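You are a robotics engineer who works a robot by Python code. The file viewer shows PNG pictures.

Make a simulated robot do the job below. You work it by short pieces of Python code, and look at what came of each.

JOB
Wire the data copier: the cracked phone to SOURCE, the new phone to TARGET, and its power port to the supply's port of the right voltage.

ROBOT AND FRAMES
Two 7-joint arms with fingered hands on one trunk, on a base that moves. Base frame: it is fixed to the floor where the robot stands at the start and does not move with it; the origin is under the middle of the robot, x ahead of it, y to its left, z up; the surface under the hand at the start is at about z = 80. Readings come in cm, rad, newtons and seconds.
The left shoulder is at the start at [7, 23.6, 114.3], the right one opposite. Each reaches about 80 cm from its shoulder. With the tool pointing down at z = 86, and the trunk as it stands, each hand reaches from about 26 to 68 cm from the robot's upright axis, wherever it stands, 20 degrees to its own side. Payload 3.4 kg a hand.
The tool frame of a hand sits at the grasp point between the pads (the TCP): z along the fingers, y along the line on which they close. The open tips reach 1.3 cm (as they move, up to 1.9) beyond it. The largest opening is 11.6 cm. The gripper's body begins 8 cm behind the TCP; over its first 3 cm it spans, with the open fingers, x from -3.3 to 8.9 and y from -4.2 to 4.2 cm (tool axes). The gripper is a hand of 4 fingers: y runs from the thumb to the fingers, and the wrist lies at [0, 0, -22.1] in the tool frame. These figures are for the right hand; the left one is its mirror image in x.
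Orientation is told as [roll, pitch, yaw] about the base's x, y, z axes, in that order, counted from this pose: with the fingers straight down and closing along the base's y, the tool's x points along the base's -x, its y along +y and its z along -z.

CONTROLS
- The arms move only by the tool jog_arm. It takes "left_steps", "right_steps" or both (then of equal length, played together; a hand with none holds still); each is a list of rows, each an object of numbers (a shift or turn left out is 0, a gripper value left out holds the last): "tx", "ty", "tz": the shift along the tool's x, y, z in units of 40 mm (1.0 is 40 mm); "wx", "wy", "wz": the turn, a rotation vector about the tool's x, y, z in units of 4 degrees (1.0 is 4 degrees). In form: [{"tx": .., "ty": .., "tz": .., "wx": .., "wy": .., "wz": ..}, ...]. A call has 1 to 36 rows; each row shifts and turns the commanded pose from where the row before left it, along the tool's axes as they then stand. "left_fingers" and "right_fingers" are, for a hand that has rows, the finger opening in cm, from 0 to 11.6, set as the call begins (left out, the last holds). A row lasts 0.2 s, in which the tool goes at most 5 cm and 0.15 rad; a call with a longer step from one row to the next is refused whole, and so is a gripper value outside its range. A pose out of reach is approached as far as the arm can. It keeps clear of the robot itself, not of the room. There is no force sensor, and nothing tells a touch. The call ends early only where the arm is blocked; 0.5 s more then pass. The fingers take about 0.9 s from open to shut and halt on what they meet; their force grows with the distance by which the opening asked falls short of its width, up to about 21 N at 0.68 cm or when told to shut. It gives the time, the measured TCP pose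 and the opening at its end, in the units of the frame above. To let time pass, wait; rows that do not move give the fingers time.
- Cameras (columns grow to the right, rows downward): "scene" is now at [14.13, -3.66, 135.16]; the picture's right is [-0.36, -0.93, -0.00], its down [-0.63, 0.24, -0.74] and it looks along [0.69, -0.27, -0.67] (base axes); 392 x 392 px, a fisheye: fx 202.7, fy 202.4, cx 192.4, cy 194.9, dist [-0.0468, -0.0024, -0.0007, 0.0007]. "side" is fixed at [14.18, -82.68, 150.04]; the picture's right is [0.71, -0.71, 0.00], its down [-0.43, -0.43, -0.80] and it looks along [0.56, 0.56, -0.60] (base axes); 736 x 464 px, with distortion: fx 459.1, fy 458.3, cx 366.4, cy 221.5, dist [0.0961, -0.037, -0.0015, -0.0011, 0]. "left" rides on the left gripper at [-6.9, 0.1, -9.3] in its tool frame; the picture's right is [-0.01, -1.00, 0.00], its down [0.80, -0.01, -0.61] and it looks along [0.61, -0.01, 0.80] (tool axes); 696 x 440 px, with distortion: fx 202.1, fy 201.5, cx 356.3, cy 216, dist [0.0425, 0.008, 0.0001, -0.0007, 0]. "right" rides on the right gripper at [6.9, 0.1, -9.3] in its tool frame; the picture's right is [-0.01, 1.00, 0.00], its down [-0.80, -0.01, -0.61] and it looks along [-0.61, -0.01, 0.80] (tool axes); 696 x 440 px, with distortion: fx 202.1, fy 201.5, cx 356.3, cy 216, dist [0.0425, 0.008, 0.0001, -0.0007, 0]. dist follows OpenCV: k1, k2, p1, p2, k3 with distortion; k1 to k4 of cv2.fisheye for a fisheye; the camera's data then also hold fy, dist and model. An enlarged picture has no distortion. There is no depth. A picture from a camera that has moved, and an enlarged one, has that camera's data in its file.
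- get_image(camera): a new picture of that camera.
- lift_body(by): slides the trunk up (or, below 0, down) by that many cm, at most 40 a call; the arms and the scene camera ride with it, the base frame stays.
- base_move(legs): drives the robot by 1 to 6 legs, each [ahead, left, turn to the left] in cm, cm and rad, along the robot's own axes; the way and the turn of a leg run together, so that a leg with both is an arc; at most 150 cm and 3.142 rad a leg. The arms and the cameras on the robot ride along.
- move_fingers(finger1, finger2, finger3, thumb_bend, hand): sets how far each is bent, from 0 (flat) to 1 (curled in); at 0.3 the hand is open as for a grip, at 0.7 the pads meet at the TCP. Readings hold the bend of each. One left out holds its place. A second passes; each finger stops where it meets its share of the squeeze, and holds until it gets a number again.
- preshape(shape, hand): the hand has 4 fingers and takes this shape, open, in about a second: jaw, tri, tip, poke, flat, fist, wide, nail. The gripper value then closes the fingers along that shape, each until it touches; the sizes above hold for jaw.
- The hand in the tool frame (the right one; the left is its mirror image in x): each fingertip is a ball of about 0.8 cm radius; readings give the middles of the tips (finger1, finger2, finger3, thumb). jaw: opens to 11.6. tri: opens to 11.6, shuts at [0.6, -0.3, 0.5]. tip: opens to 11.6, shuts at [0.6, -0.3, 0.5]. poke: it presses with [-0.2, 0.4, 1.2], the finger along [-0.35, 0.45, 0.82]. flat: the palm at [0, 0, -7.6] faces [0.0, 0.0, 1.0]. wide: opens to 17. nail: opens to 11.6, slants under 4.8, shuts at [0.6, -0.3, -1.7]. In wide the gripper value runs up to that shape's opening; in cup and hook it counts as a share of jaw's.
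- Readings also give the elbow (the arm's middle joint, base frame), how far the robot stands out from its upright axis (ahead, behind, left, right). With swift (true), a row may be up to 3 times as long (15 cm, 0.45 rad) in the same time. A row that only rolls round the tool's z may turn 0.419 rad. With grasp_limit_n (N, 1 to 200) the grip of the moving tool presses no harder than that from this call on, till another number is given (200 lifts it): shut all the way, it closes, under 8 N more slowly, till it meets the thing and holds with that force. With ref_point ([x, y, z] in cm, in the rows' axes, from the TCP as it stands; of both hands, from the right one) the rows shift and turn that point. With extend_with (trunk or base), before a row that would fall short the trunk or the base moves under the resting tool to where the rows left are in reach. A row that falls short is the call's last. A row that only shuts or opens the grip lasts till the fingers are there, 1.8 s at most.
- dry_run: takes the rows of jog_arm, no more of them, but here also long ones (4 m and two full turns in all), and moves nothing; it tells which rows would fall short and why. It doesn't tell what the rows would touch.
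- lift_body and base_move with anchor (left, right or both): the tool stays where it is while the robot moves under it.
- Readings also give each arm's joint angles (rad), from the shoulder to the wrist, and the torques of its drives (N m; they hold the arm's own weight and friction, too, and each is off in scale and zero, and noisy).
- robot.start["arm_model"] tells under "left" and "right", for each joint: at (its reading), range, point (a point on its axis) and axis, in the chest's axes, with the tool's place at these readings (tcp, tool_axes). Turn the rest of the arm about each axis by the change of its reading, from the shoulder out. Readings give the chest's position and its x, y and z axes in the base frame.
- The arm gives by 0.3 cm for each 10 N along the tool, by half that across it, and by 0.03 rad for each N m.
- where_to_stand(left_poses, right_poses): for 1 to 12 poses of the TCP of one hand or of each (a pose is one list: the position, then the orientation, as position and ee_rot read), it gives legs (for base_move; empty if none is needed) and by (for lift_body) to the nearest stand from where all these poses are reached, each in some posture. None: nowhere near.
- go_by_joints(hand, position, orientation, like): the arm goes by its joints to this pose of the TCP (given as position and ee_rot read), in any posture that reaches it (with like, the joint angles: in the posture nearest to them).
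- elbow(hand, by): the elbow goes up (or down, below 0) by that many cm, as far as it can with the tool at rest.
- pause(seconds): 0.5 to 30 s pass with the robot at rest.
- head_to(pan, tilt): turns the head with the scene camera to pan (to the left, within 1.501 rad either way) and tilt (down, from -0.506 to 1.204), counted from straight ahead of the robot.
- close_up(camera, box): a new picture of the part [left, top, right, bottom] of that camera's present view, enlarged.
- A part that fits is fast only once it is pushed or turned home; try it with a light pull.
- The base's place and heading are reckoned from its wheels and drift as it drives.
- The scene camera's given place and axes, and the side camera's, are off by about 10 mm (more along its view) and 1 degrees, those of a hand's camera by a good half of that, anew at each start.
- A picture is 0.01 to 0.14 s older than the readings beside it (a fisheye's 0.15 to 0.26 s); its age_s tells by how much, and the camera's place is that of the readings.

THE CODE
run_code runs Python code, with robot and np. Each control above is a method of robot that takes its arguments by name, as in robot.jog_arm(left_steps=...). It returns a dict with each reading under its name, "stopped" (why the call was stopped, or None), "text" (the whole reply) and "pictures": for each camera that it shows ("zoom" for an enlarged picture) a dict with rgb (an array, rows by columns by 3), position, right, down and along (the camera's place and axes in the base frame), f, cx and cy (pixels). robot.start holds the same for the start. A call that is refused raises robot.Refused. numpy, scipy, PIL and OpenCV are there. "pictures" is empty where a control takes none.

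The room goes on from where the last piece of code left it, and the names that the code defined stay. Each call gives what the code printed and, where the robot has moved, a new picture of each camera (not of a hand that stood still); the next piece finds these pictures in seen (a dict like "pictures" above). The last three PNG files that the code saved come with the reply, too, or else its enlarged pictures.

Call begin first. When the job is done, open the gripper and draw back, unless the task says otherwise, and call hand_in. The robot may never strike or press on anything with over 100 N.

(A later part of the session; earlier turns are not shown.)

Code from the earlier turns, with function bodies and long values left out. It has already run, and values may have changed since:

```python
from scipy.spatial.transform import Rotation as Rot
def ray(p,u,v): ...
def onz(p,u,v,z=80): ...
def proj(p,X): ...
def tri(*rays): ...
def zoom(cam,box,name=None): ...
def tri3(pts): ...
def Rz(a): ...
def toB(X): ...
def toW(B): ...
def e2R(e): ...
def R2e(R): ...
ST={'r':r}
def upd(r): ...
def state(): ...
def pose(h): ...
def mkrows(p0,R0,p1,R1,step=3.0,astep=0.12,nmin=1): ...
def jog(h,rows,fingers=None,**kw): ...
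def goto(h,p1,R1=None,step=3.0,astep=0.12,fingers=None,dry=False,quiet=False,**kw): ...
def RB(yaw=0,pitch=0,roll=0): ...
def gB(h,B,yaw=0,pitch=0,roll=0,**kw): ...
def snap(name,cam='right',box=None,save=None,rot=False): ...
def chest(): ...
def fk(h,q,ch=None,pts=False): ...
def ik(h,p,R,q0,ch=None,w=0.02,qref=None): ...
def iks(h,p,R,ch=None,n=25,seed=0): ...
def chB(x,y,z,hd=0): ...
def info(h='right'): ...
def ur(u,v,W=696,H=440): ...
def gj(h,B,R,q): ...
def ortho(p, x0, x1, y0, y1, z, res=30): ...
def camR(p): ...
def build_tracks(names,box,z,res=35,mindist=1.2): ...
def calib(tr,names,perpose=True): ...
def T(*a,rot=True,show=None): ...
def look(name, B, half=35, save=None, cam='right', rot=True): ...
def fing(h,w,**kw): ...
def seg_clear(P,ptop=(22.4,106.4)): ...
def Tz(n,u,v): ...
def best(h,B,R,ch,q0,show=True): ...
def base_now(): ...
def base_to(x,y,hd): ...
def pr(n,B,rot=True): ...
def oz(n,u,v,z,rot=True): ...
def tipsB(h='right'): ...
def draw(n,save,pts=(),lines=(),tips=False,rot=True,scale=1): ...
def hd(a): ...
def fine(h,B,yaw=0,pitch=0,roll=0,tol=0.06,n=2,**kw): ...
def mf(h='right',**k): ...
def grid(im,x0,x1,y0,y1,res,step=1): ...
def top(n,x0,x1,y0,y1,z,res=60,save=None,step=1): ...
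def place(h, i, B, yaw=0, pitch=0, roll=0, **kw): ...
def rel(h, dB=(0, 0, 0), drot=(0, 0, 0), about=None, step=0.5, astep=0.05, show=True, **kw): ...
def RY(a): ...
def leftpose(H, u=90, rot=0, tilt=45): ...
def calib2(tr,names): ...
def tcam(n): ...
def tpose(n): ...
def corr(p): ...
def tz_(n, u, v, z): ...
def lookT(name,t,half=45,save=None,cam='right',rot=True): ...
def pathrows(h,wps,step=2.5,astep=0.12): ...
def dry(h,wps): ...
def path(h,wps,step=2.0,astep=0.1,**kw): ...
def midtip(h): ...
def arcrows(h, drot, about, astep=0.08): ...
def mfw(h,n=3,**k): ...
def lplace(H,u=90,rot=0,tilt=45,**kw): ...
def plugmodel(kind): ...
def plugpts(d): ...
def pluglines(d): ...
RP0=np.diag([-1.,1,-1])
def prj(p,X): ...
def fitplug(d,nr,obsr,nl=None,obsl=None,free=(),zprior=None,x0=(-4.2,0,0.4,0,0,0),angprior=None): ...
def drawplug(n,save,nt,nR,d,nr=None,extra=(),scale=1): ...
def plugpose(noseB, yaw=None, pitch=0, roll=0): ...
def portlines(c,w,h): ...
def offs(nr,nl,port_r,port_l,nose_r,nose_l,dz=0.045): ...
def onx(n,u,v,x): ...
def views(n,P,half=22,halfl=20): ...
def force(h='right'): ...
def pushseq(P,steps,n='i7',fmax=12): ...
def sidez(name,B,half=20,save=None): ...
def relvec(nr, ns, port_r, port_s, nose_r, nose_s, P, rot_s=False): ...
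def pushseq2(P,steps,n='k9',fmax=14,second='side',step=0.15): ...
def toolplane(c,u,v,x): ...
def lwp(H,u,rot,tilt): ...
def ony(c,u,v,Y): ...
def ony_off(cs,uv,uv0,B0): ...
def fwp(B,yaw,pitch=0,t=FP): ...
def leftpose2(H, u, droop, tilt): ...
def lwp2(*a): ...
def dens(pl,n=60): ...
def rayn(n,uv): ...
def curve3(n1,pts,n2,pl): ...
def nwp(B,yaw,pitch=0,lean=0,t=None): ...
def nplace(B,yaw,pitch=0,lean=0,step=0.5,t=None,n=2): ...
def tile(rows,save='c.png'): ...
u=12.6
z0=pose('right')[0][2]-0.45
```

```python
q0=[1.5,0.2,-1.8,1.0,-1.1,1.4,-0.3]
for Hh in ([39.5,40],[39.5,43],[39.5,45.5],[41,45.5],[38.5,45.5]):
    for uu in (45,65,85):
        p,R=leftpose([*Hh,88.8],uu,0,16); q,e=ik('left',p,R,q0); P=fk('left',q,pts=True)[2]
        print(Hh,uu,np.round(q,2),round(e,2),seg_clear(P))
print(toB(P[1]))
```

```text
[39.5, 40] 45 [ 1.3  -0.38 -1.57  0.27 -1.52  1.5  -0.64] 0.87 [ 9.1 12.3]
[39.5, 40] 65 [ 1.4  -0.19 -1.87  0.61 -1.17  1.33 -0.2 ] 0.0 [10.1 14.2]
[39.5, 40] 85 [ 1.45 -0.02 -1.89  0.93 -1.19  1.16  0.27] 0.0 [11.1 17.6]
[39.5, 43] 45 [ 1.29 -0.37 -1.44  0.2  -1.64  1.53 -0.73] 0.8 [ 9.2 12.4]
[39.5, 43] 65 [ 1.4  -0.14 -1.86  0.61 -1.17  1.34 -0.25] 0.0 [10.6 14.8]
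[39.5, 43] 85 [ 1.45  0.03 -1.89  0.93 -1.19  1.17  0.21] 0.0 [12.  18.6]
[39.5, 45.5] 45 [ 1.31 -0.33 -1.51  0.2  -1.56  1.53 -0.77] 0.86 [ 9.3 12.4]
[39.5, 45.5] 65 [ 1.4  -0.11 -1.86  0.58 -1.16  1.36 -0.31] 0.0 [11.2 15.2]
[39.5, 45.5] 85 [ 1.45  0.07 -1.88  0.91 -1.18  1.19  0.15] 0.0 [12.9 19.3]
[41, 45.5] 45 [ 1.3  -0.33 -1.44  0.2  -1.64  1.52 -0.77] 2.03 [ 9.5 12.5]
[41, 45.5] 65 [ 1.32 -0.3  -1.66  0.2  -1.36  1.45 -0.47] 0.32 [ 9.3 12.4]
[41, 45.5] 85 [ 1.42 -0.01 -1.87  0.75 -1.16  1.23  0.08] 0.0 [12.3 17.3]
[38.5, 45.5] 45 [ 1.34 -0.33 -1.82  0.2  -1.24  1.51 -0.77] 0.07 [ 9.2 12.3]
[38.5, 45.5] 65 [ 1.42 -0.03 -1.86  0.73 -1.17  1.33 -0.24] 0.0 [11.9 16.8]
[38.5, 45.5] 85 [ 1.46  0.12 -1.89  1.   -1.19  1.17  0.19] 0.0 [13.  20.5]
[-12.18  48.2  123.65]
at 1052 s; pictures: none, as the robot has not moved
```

```python
path('right',[fwp([38.3,31.7,88.78],47),fwp([39.2,33.2,88.8],55)],step=0.2,astep=0.03)
print(tipsB('right')[1:3],ST['r']['right_fingertips'])
lookT('w5',[-1.9,0,0.8],35); look('l1',[39,33,88.4],20,cam='left')
tile([['w5','l1']])
```

```text
right [38.03 31.22 89.22] rpy [-0.06  0.   54.67] | []
q [1.375, 0.763, -1.726, 1.868, 1.344, -1.337, -0.883] elbow [ 37.36   1.92 118.79] chest [ -6.83  23.93 123.78] clear [17.3 15.2]
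[[38.07 33.58 88.71]
 [39.66 32.43 89.12]] [[1.94, 0.49, 0.4], [-1.95, 1.34, 0.51], [-1.93, -0.63, 0.1], [1.82, -0.71, 0.32]]
at 1056 s; pictures: scene, right, side, c.png
```

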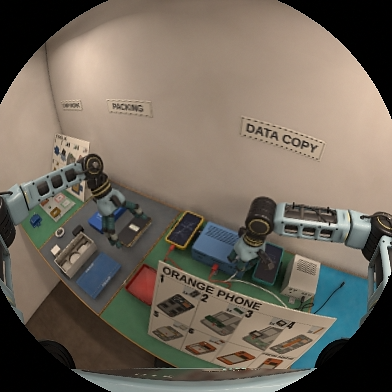

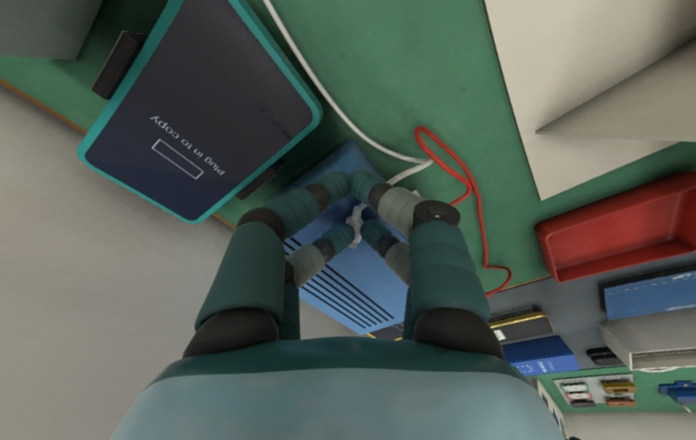

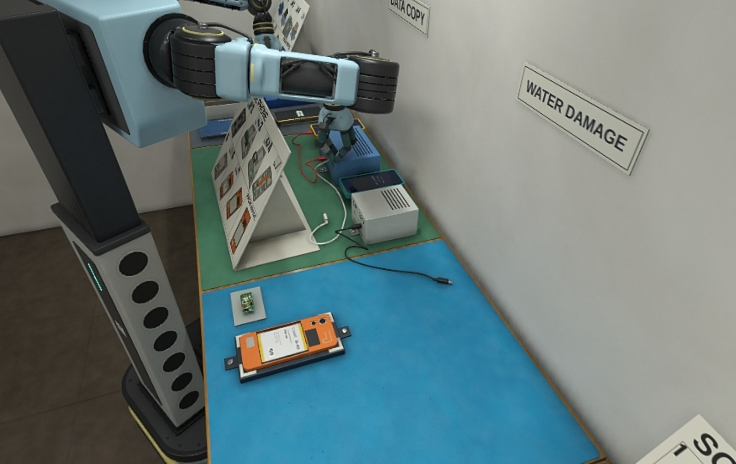

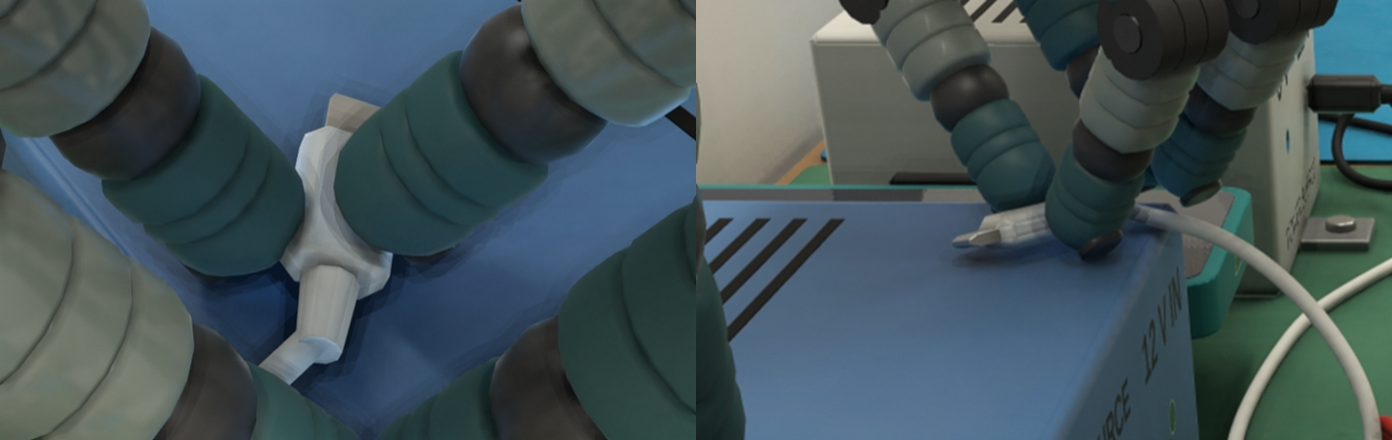

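```python
fing('right',1.4,grasp_limit_n=5); fing('right',2.6)
rel('right',[0,0,2.5],step=0.5)
look('w5',[38.6,33,88.3],30); look('l1',[38.6,33,88.4],12,cam='left')
tile([['w5','l1']])
path('right',[fwp([39,30,97],35)],step=1.5)
upd(robot.preshape(shape='nail',hand='right')); fing('right',1.9,grasp_limit_n=5)
top('w5',35,43,29,37,88.35,res=80,save='b.png')
```

```text
tip w 1.36 bend [0.66, 0.66, 0.66, 0.66] tips [[2.0, 1.51, 0.29], [-1.93, 1.44, 0.4], [-1.88, -1.42, 0.34], [1.94, -1.46, 0.49]]
tip w 2.7 bend [0.61, 0.59, 0.58, 0.61] tips [[1.88, 2.09, 0.5], [-1.92, 2.48, 0.54], [-1.92, -2.47, 0.47], [1.87, -2.08, 0.55]]
right [38.2  31.43 91.31] rpy [ 0.06  0.23 54.62] w 2.45
right [37.36 28.89 97.48] rpy [ 0.29  0.29 34.96] | []
q [1.482, 0.901, -1.616, 2.04, 1.473, -1.491, -0.536] elbow [ 36.45  -2.   122.47] chest [ -6.64  23.81 124.12] clear [20.8 17.1]
nail w 1.91 bend [0.7, 0.7, 0.7, 0.48] tips [[1.84, 1.59, -1.84], [-1.89, 1.69, -1.78], [-1.98, -1.76, -1.7], [1.91, -1.65, -1.8]]
at 1065 s; pictures: scene, right, side, c.png, b.png
```

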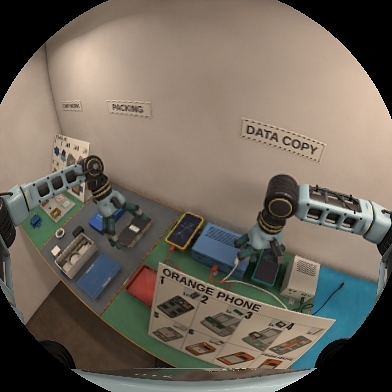

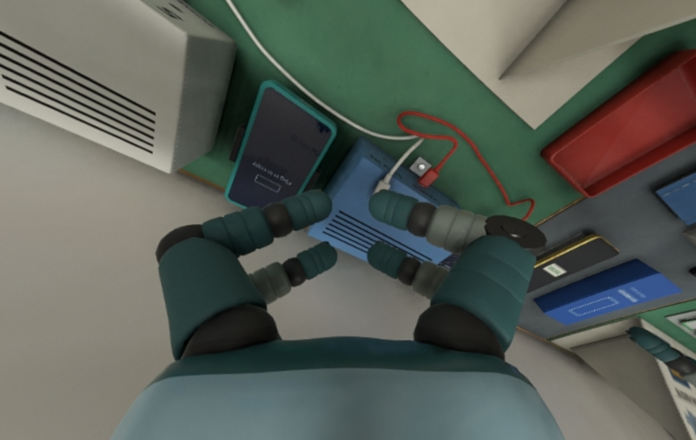

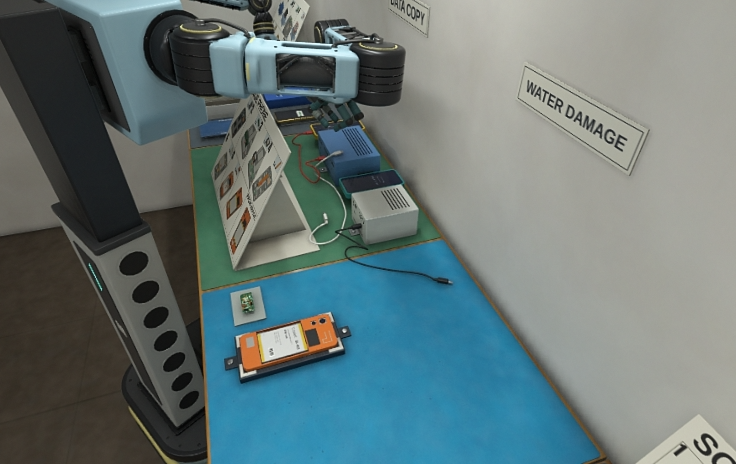

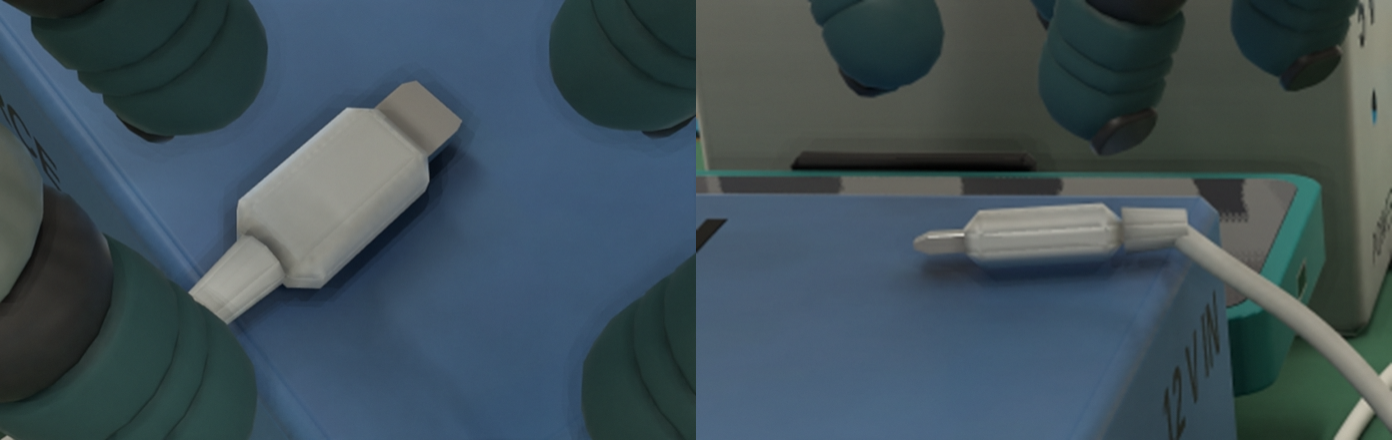

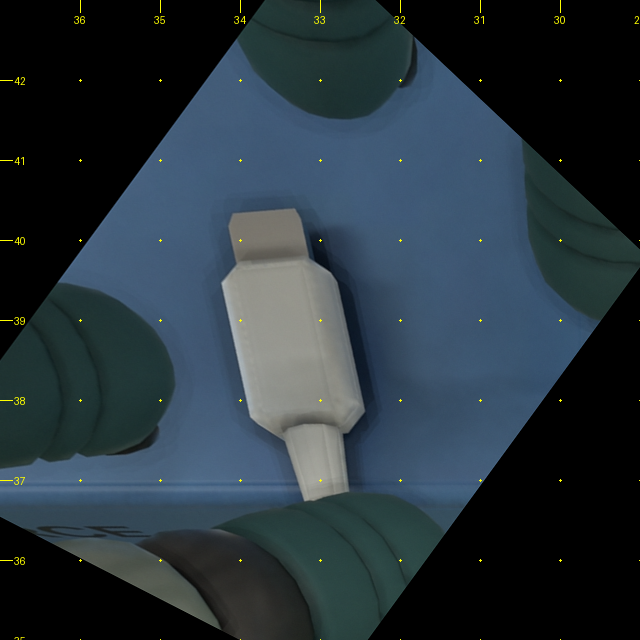

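```python
u=12; G=np.array([38.06,33.18])
path('right',[nwp([G[0],G[1],92],u)],step=1.2)
nplace([G[0],G[1],89.8],u,step=0.5)
nplace([G[0],G[1],88.95],u,step=0.25,n=1)
lookT('w5',[-1.9,0,-1.2],35); look('l1',[38.6,33,88.4],12,cam='left')
tile([['w5','l1']])
```

```text
right [36.33 32.87 90.26] rpy [ 0.06 -0.06 11.82] | []
q [1.36, 0.721, -1.696, 1.897, 1.328, -1.374, -0.068] elbow [ 37.39   2.75 119.06] chest [ -6.65  23.86 124.08] clear [16.  15.2]
mid [38.16 33.19 89.81] err [ 0.06 -0.01  0.05]
mid [38.07 33.18 89.09] err [-0.03 -0.    0.18]
at 1070 s; pictures: scene, right, side, c.png
```

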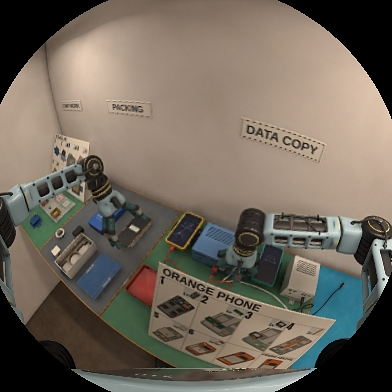

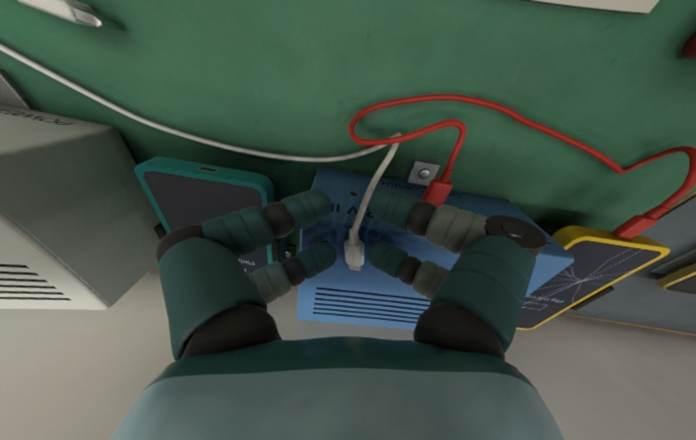

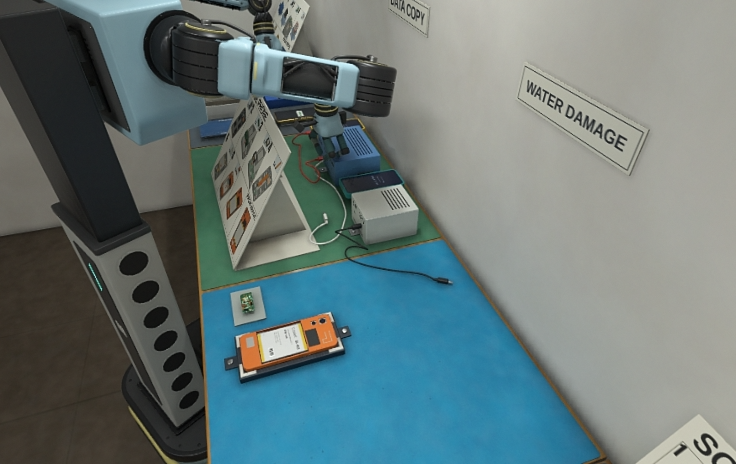

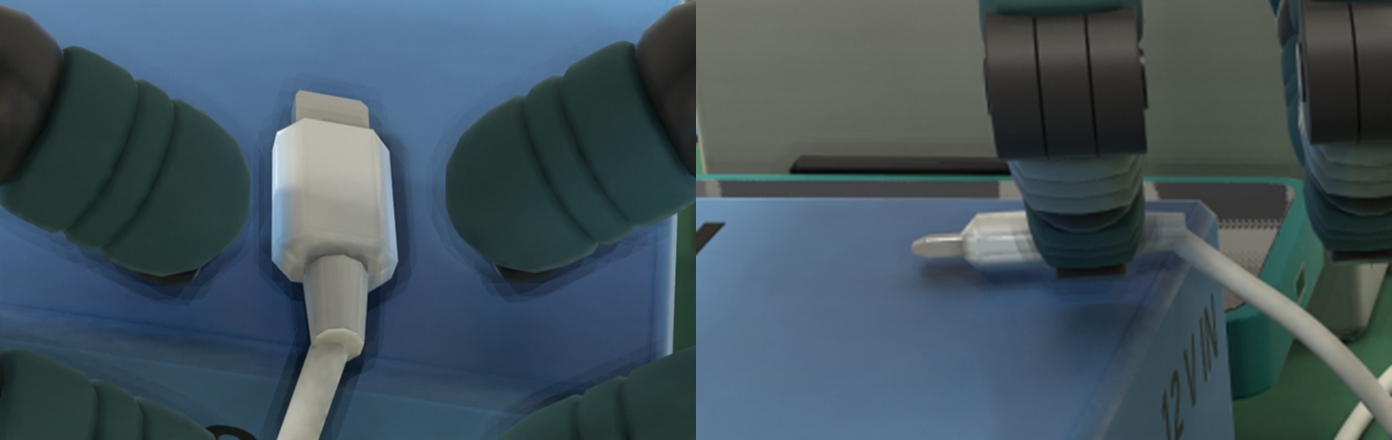

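```python
rel('right',0.13*hd(u+90)-0.02*hd(u)+[0,0,-0.33],step=0.15); print(tipsB('right')[1:3])
fing('right',0,grasp_limit_n=5)
lookT('w5',[-1.9,0,-1.2],35); look('l1',[38.6,33,88.4],12,cam='left')
rel('right',[0,0,1.0],step=0.35); print(ST['r']['right_fingertips'])
lookT('w6',[-1.9,0,-1.2],35); look('l2',[38.6,33,89],12,cam='left')
tile([['w5','l1'],['w6','l2']])
```

```text
right [36.21 32.96 87.  ] rpy [ 0.06 -0.11 11.76] w 1.89
[[37.72 35.08 88.67]
 [38.51 31.64 88.7 ]]
nail w 0.23 bend [0.76, 0.73, 0.73, 0.54] tips [[1.82, 0.74, -1.91], [-1.91, 1.2, -1.83], [-1.89, -1.2, -1.78], [1.88, -0.54, -1.85]]
right [36.14 32.95 87.96] rpy [ 0.06 -0.11 11.76] w 0.08
[[1.82, 0.74, -1.91], [-1.88, 0.94, -1.93], [-1.91, -1.08, -1.78], [1.88, -0.54, -1.85]]
at 1074 s; pictures: scene, right, side, c.png
```

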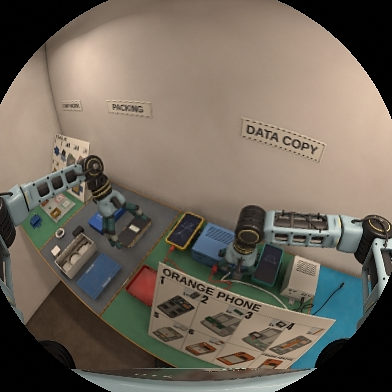

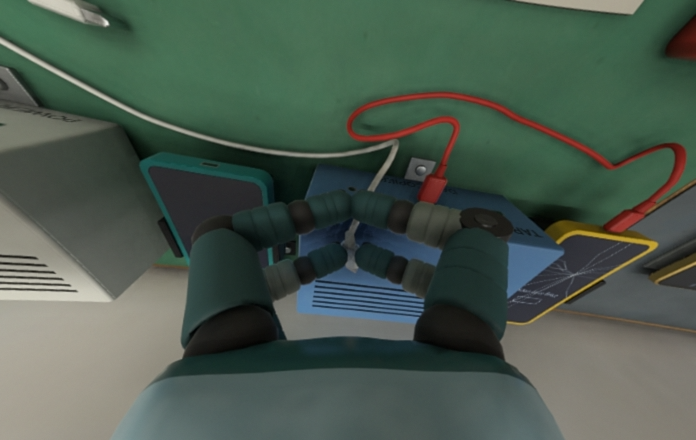

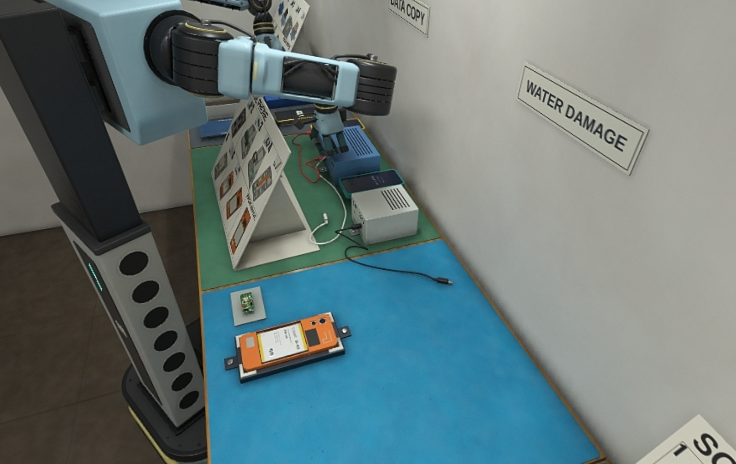

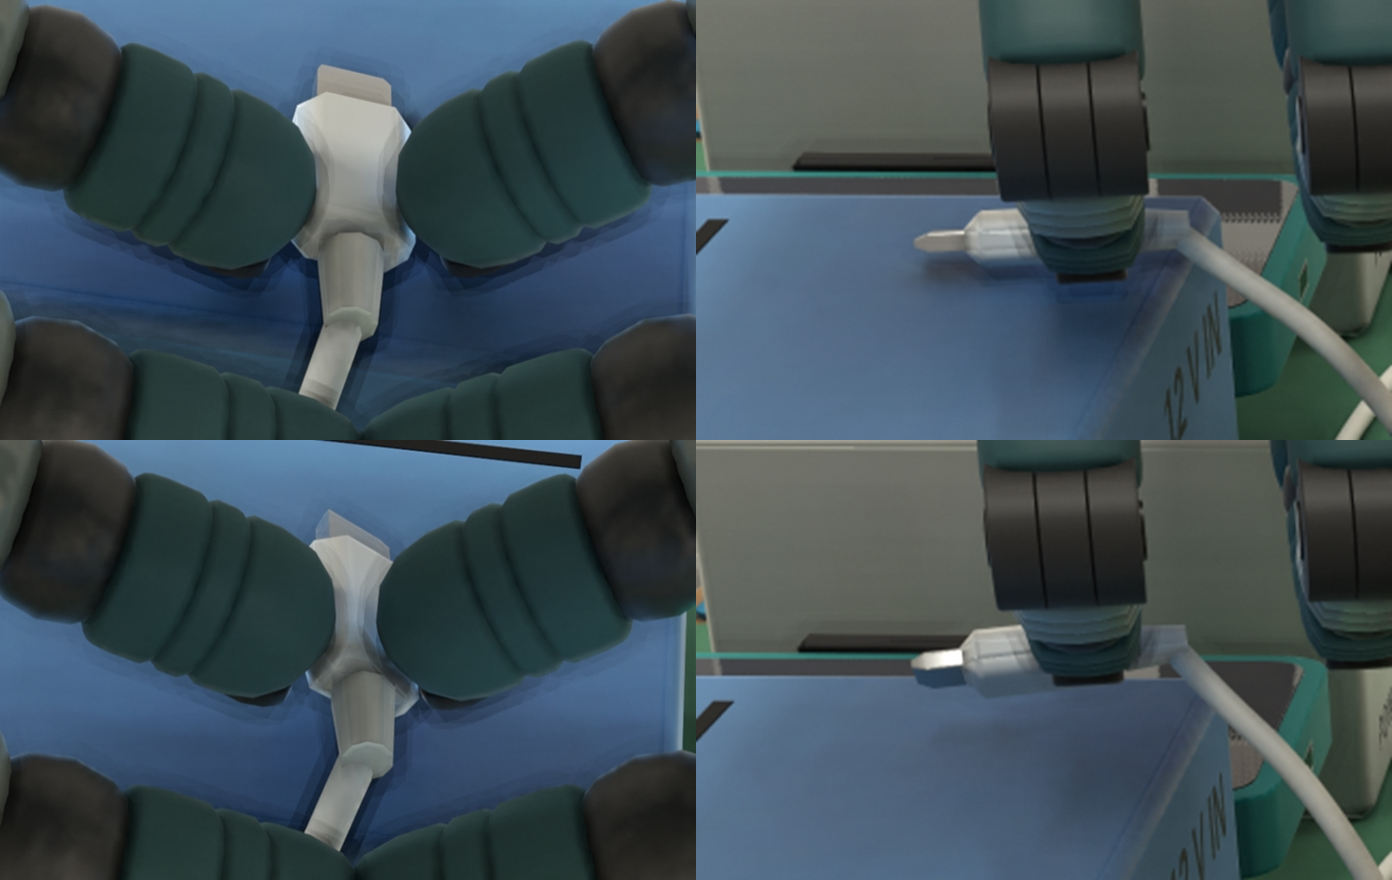

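```python
path('right',[nwp([38.5,34,91.5],20),nwp([39.3,38.5,92],55),nwp([39.5,43,92],85)],step=0.6,astep=0.05)
print(ST['r']['right_fingertips'])
lookT('w5',[-2.5,0,-1.2],30); look('l1',midtip('right')+[0,1,-0.5],12,cam='left')
tile([['w5','l1']])
q=ST['r']['left_joint angles']
for w in [lwp([36,56,96],85,-25,28),lwp([39.8,50,92.5],85,-48,30),lwp([39.6,44.5,91.5],85,-48,30)]:
    q,e=ik('left',toW(w[0]),w[1],q); P=fk('left',q,pts=True)[2]; print(np.round(q,2),round(e,2),seg_clear(P),toB(P[3]),toB(P[5]))
```

```text
right [39.36 41.15 90.41] rpy [-0.34 -0.17 84.93] | []
q [1.408, 0.421, -1.712, 1.501, 1.426, -1.353, -1.445] elbow [ 37.18  11.13 119.5 ] chest [ -6.64  24.01 124.11] clear [19.2 15.5]
[[1.82, 0.74, -1.91], [-1.88, 0.94, -1.93], [-1.9, -0.98, -1.88], [1.88, -0.54, -1.85]]
[ 1.46  0.72 -1.74  1.43 -1.07  0.9  -0.23] 0.0 [22.4 33. ] [ -0.19  72.75 121.03] [ 29.05  68.94 113.27]
[ 1.18  0.68 -1.62  1.48 -1.09  0.46 -0.53] 0.0 [16.3 31.1] [ -0.65  71.49 115.06] [ 27.15  64.1  104.95]
[ 1.26  0.6  -1.79  1.56 -1.23  0.3  -0.29] 0.0 [11.6 29.7] [  1.66  70.58 116.05] [ 26.95  58.6  103.95]
at 1081 s; pictures: scene, right, side, c.png
```

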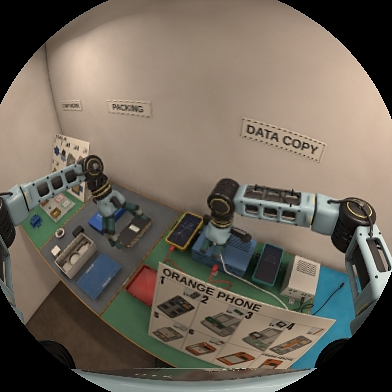

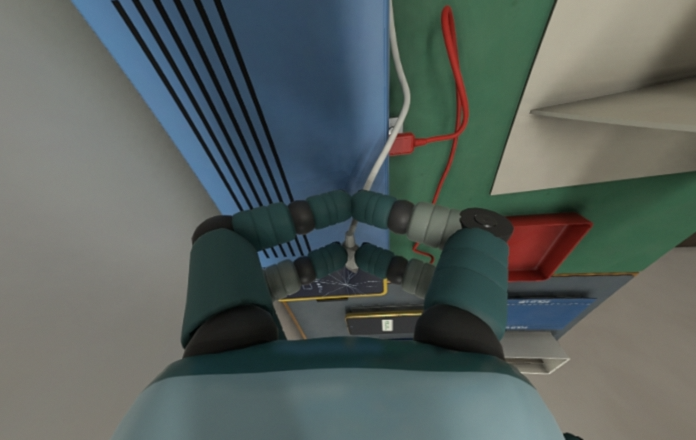

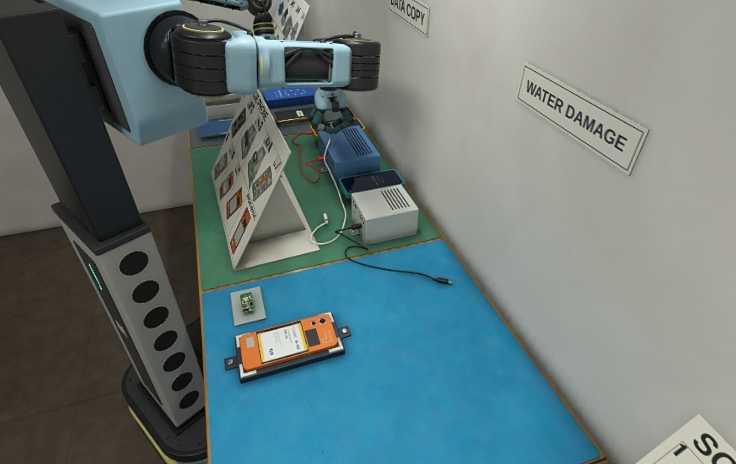

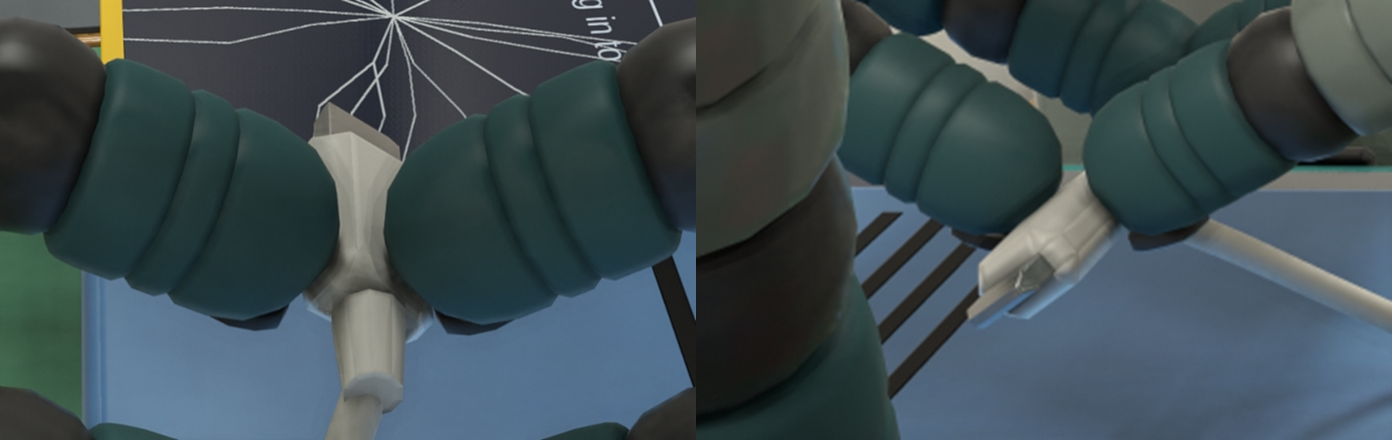

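```python
fing('left',2.2,grasp_limit_n=200)
mfw('left',finger1=0.5,thumb_bend=0.5)
wps=[lwp([34,58,96],85,-22,28),lwp([39.9,49.5,91.8],85,-45,30)]
dry('left',wps); path('left',wps,step=1.5,astep=0.08); 
lookT('w5',[-2.8,0,-1.2],30); look('l1',midtip('right')+[0,1.3,-0.6],20,cam='left')
tile([['w5','l1']]); print(midtip('right'),midtip('left')); print(RP0)
```

```text
tip w 2.06 bend [0.62, 0.62, 0.62, 0.63] tips [[-1.85, 1.92, 0.45], [1.91, 1.93, 0.47], [1.9, -1.85, 0.45], [-1.9, -1.92, 0.56]]
[0.5, 0.62, 0.62, 0.51] [[-1.94, 3.7, 0.53], [1.91, 1.93, 0.47], [1.9, -1.85, 0.45], [-1.87, -3.58, 0.57]]
every row is in reach
left [40.47 51.21 91.49] rpy [-49.1   21.2   62.75] | []
q [1.206, 0.656, -1.644, 1.468, -1.11, 0.492, -0.456] elbow [ -0.01  70.86 115.59] chest [ -6.59  24.03 124.19] clear [16.  30.7]
[39.57 42.99 92.31] [39.89 49.37 91.87]
[[-1.  0.  0.]
 [ 0.  1.  0.]
 [ 0.  0. -1.]]
at 1088 s; pictures: scene, left, side, c.png
```

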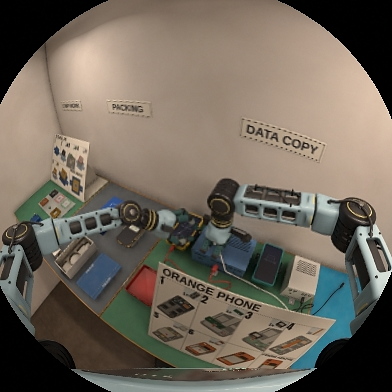

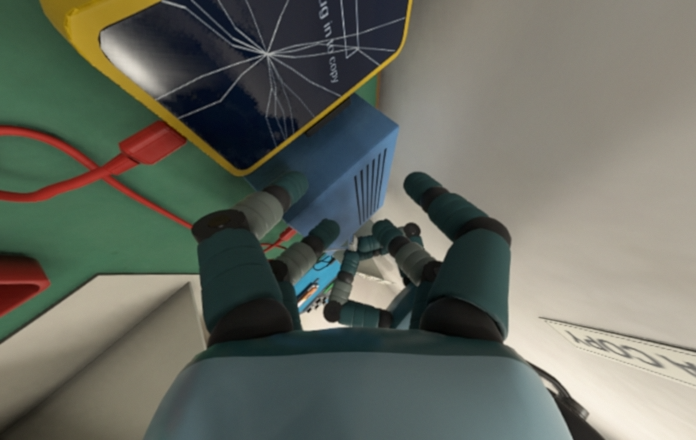

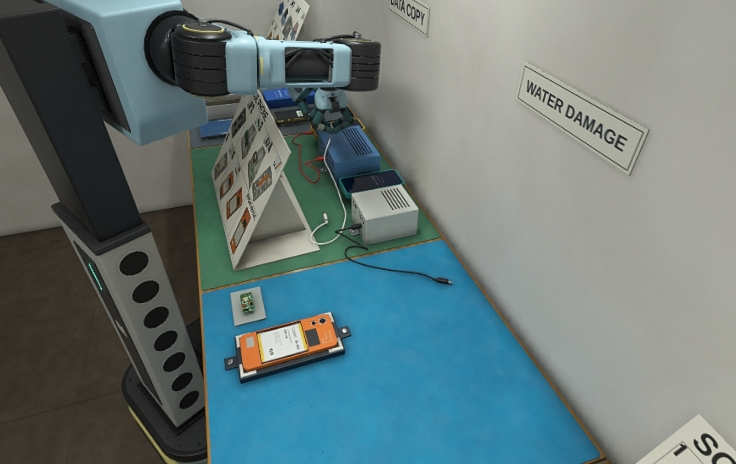

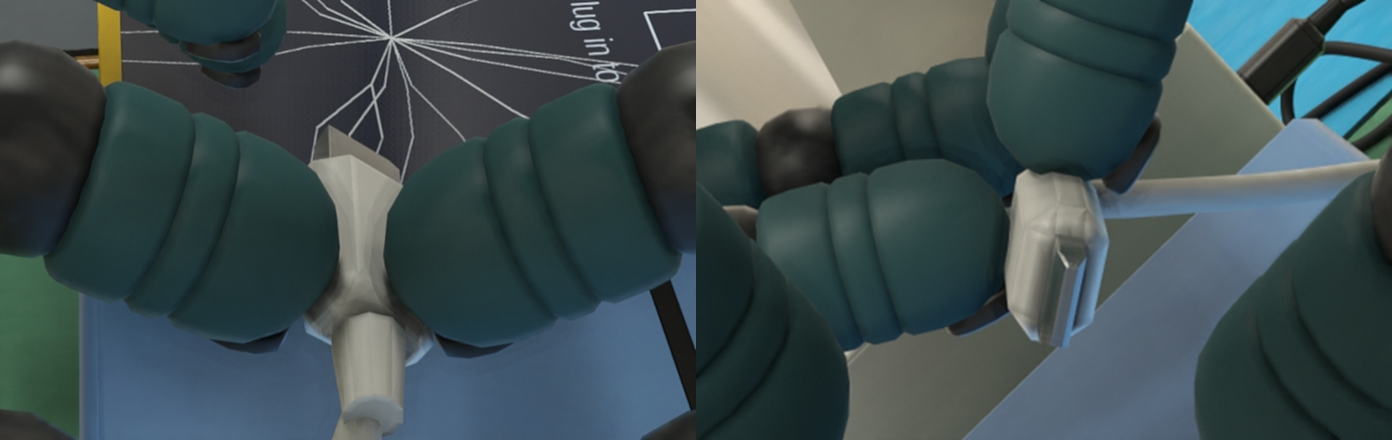

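```python
a=T(('w5',330,126),('l1',375,268),show='hi'); b=T(('w5',393,160),('l1',366,345),show='lo'); nose=(a+b)/2; print(nose,a-b, nose-midtip('right'))
ax=hd(85)*np.cos(0.12)-np.array([0,0,np.sin(0.12)])
H=nose-0.95*ax; print(H)
lplace(H+1.3*ax,85,-51,28,step=0.7)
lookT('w5',[-3.0,0,-1.2],36); lookT('l1',[1.9,0,0.45],36,cam='left')
tile([['w5','l1']]); print(ST['r']['right_fingertips'])
```

```text
hi [39.62 45.41 91.47] [0.02 0.02]
lo [40.18 45.34 91.06] [0.08 0.08]
[39.9  45.37 91.26] [-0.56  0.08  0.41] [ 0.33  2.38 -1.05]
[39.81 44.43 91.37]
left mid [39.93 46.04 91.06]
[[1.82, 0.74, -1.91], [-1.88, 0.94, -1.93], [-1.9, -0.98, -1.88], [1.88, -0.54, -1.85]]
at 1091 s; pictures: scene, left, side, c.png
```

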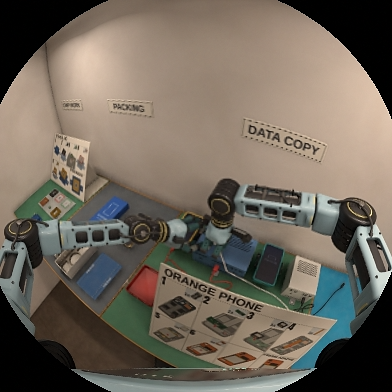

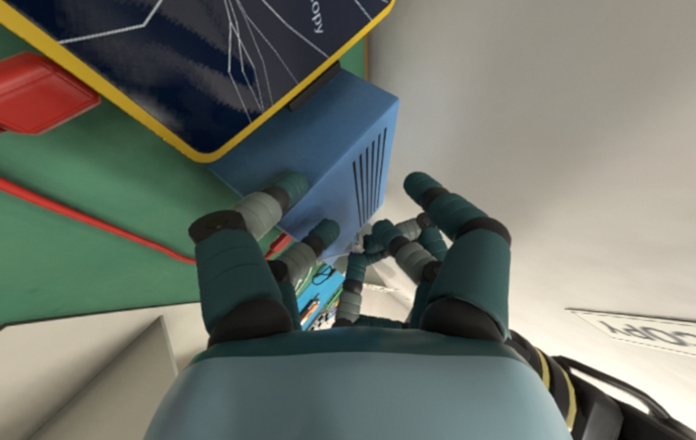

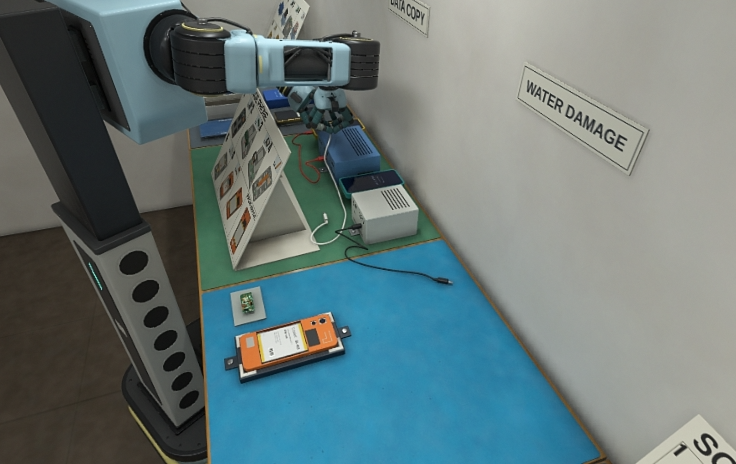

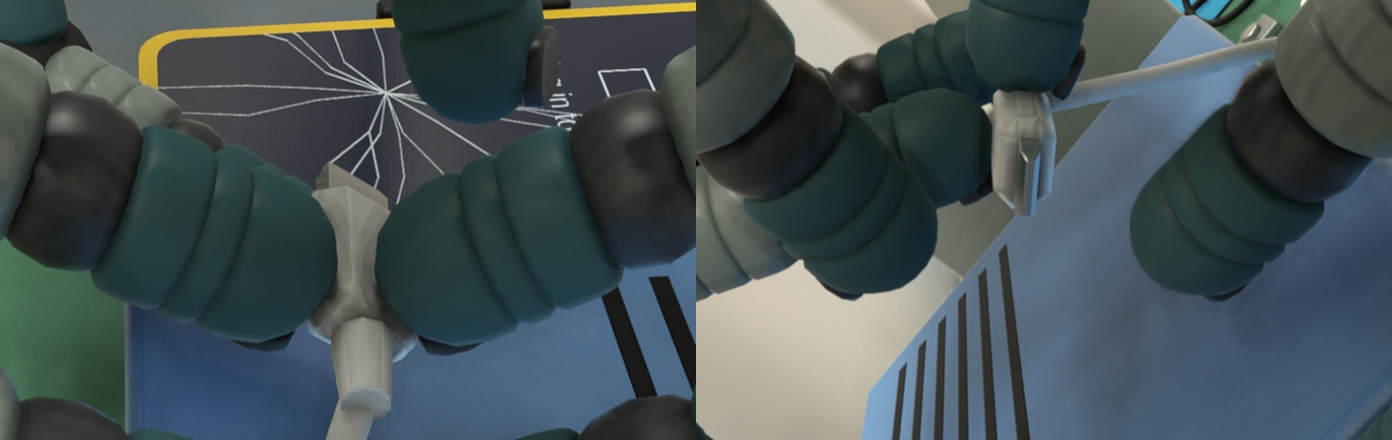

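```python
Rr=Rot.from_rotvec(hd(85)*np.radians(-51)); upw=Rr.apply([0,0,1]); nn=Rr.apply(hd(-5)); print(upw,nn)
tgt=H+0.25*upw+0.1*nn
rel('left',0.55*(tgt-midtip('left'))+0.1*upw,step=0.25); print(midtip('left')-tgt)
lookT('w5',[-3.0,0,-1.2],36); lookT('l1',[1.9,0,0.45],36,cam='left')
rel('left',tgt+0.1*ax-midtip('left'),step=0.15); print(midtip('left')-tgt)
lookT('w6',[-3.0,0,-1.2],36); lookT('l2',[1.9,0,0.45],36,cam='left')
tile([['w5','l1'],['w6','l2']]); print(ST['r']['right_fingertips'],ST['r']['left_fingertips']); print(tipsB('left')[1:3],tipsB('right')[1:3])
```

```text
[-0.77  0.07  0.63] [ 0.63 -0.05  0.78]
left [40.75 47.84 91.02] rpy [-54.2   15.58  62.52] w 6.15
[ 0.5   1.53 -0.37]
STOPPED stopped in row 10 (left hand): the arm was blocked; the commanded pose is now the measured one
left [40.49 47.51 91.53] rpy [-53.17  11.23  62.12] w 5.95
[ 0.21  1.2  -0.01]
[[1.82, 0.74, -1.91], [-1.88, 0.94, -1.93], [-1.9, -0.98, -1.88], [1.88, -0.54, -1.85]] [[-1.91, 3.85, 0.42], [1.91, 1.93, 0.47], [1.9, -1.85, 0.45], [-1.99, -3.69, 0.53]]
[[38.76 45.91 90.11]
 [41.03 45.39 93.09]] [[38.54 42.58 92.38]
 [40.45 42.43 92.33]]
at 1096 s; pictures: scene, left, side, c.png
```

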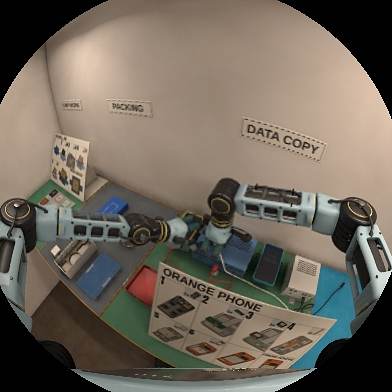

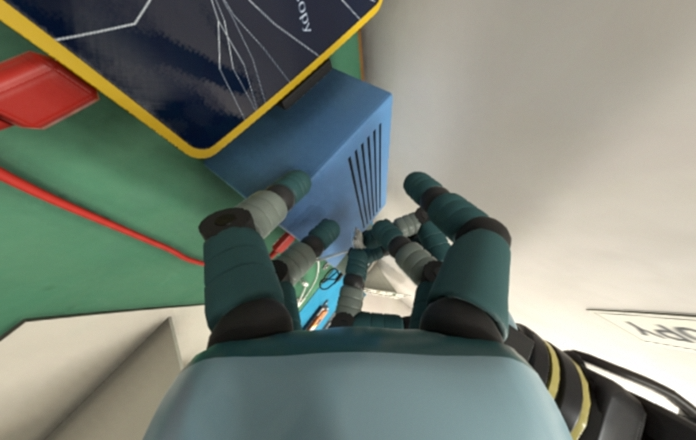

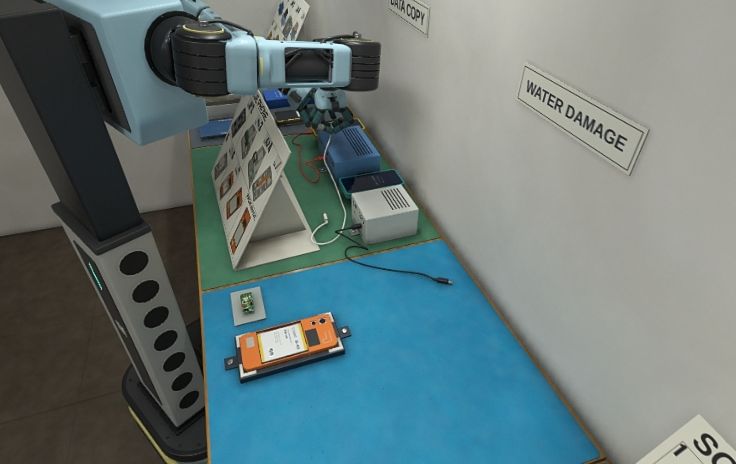

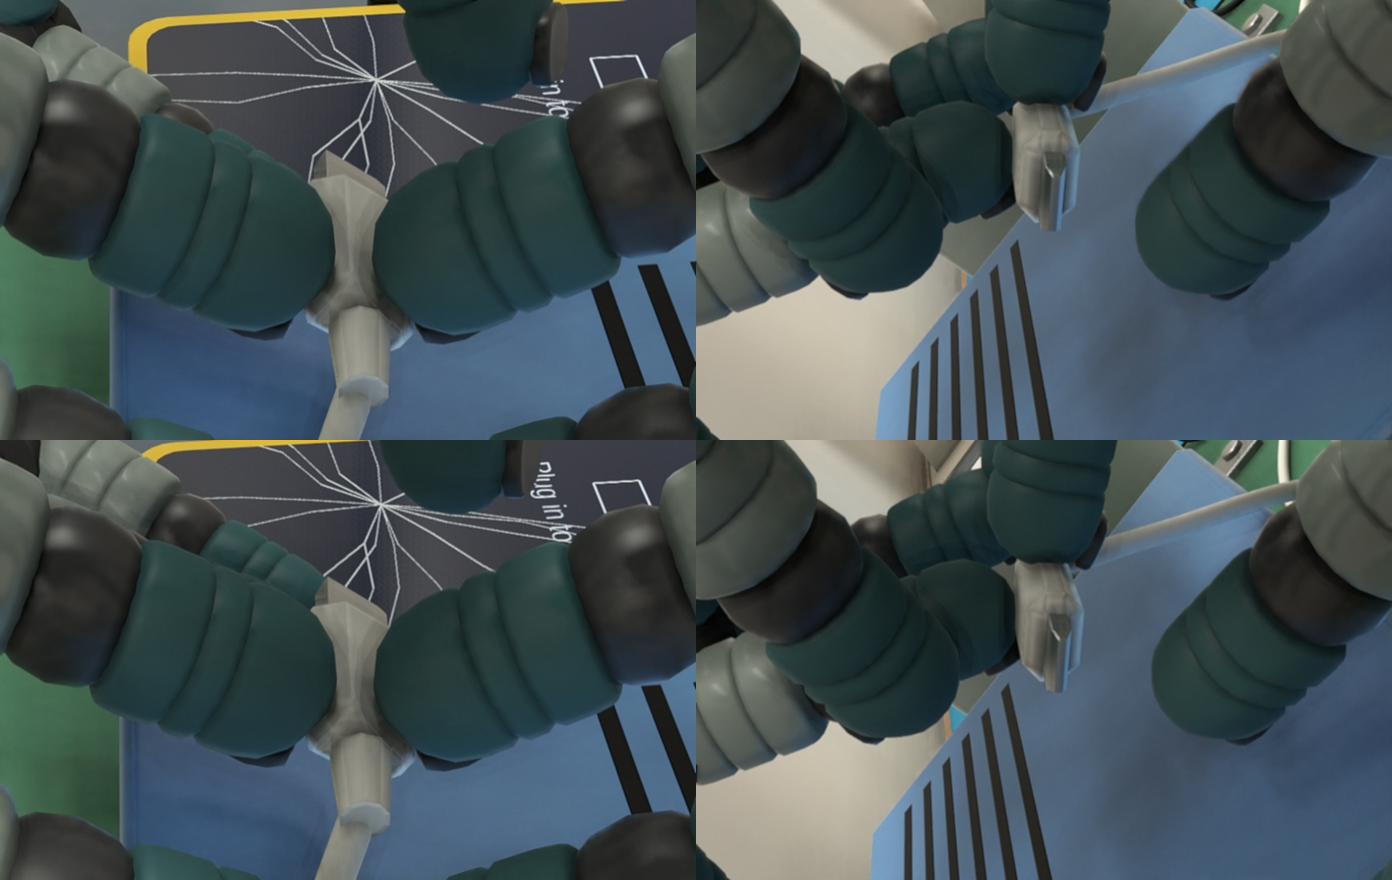

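```python
print(ST['r']['text'][:1500])
sidez('s4',[38,45,97],40); 
snap('sc',cam='scene',box=[150,180,260,270])
lookT('l1',[1.9,0,-4],150,cam='left'); snap('w5')
tile([['s4','sc'],['l1','w5']])
rel('left',[0,2.5,0],step=0.5); print(midtip('right'),midtip('left')); info('left')
```

```text
clock: 1095.3
left_position: [95.15, 10.95, 91.53]
left_ee_rot: [-0.928, 0.196, 0.613]
left_gripper_width: 5.95
left_shape: fingers
left_bend: [0.49, 0.62, 0.62, 0.51]
left_fingertips: [[-1.91, 3.85, 0.42], [1.91, 1.93, 0.47], [1.9, -1.85, 0.45], [-1.99, -3.69, 0.53]]
left_joint angles: [1.529, 0.56, -2.129, 1.637, -1.428, 0.052, 0.002]
left_joint torques: [10.42, -10.79, 7.93, 10.26, 0.93, -1.82, 1.01]
left_elbow: [72.37, 48.1, 121.43]
right_position: [90.97, 5.36, 90.44]
right_ee_rot: [-0.004, -0.005, 1.006]
right_gripper_width: 0.07
right_shape: nail
right_bend: [0.76, 0.75, 0.74, 0.55]
right_fingertips: [[1.82, 0.74, -1.91], [-1.88, 0.94, -1.93], [-1.9, -0.98, -1.88], [1.88, -0.54, -1.85]]
right_joint angles: [1.412, 0.433, -1.71, 1.518, 1.426, -1.354, -1.44]
right_joint torques: [10.53, -1.24, 8.65, 0.61, 0.05, -0.05, -0.08]
right_elbow: [75.39, -20.36, 119.46]
left joints allow a turn about the tool's z of: [2.967, -6.283]
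trunk travel left (down, up): [-74.6, 19.4]
robot x, y, heading: [42.2, 11.1, 0.028]
stands out: [57.8, 26.3, 43.6, 39.2]
chest position: [42.49, 11.24, 123.97]
chest axes: [[0.9997, 0.0255, -0.0031], [-0.0255, 0.9997, 0.0006], [0.0031, -0.0005, 1.0]]
head pan, tilt: [-0.002, 0.75]
stopped in row 10 (left hand): the arm was blocked; the commanded pose is now the measured one
left [40.31 49.62 91.45] rpy [-53.57  13.69  62.75] w 4.88
[39.48 42.83 92.15] [39.73 47.75 91.6 ]
q [1.323, 0.667, -1.859, 1.604, -1.286, 0.215, -0.288] elbow [  0.27  71.6  117.34] chest [ -6.64  23.92 123.96] clear [12.8 31.2]
at 1098 s; pictures: scene, left, side, c.png
```

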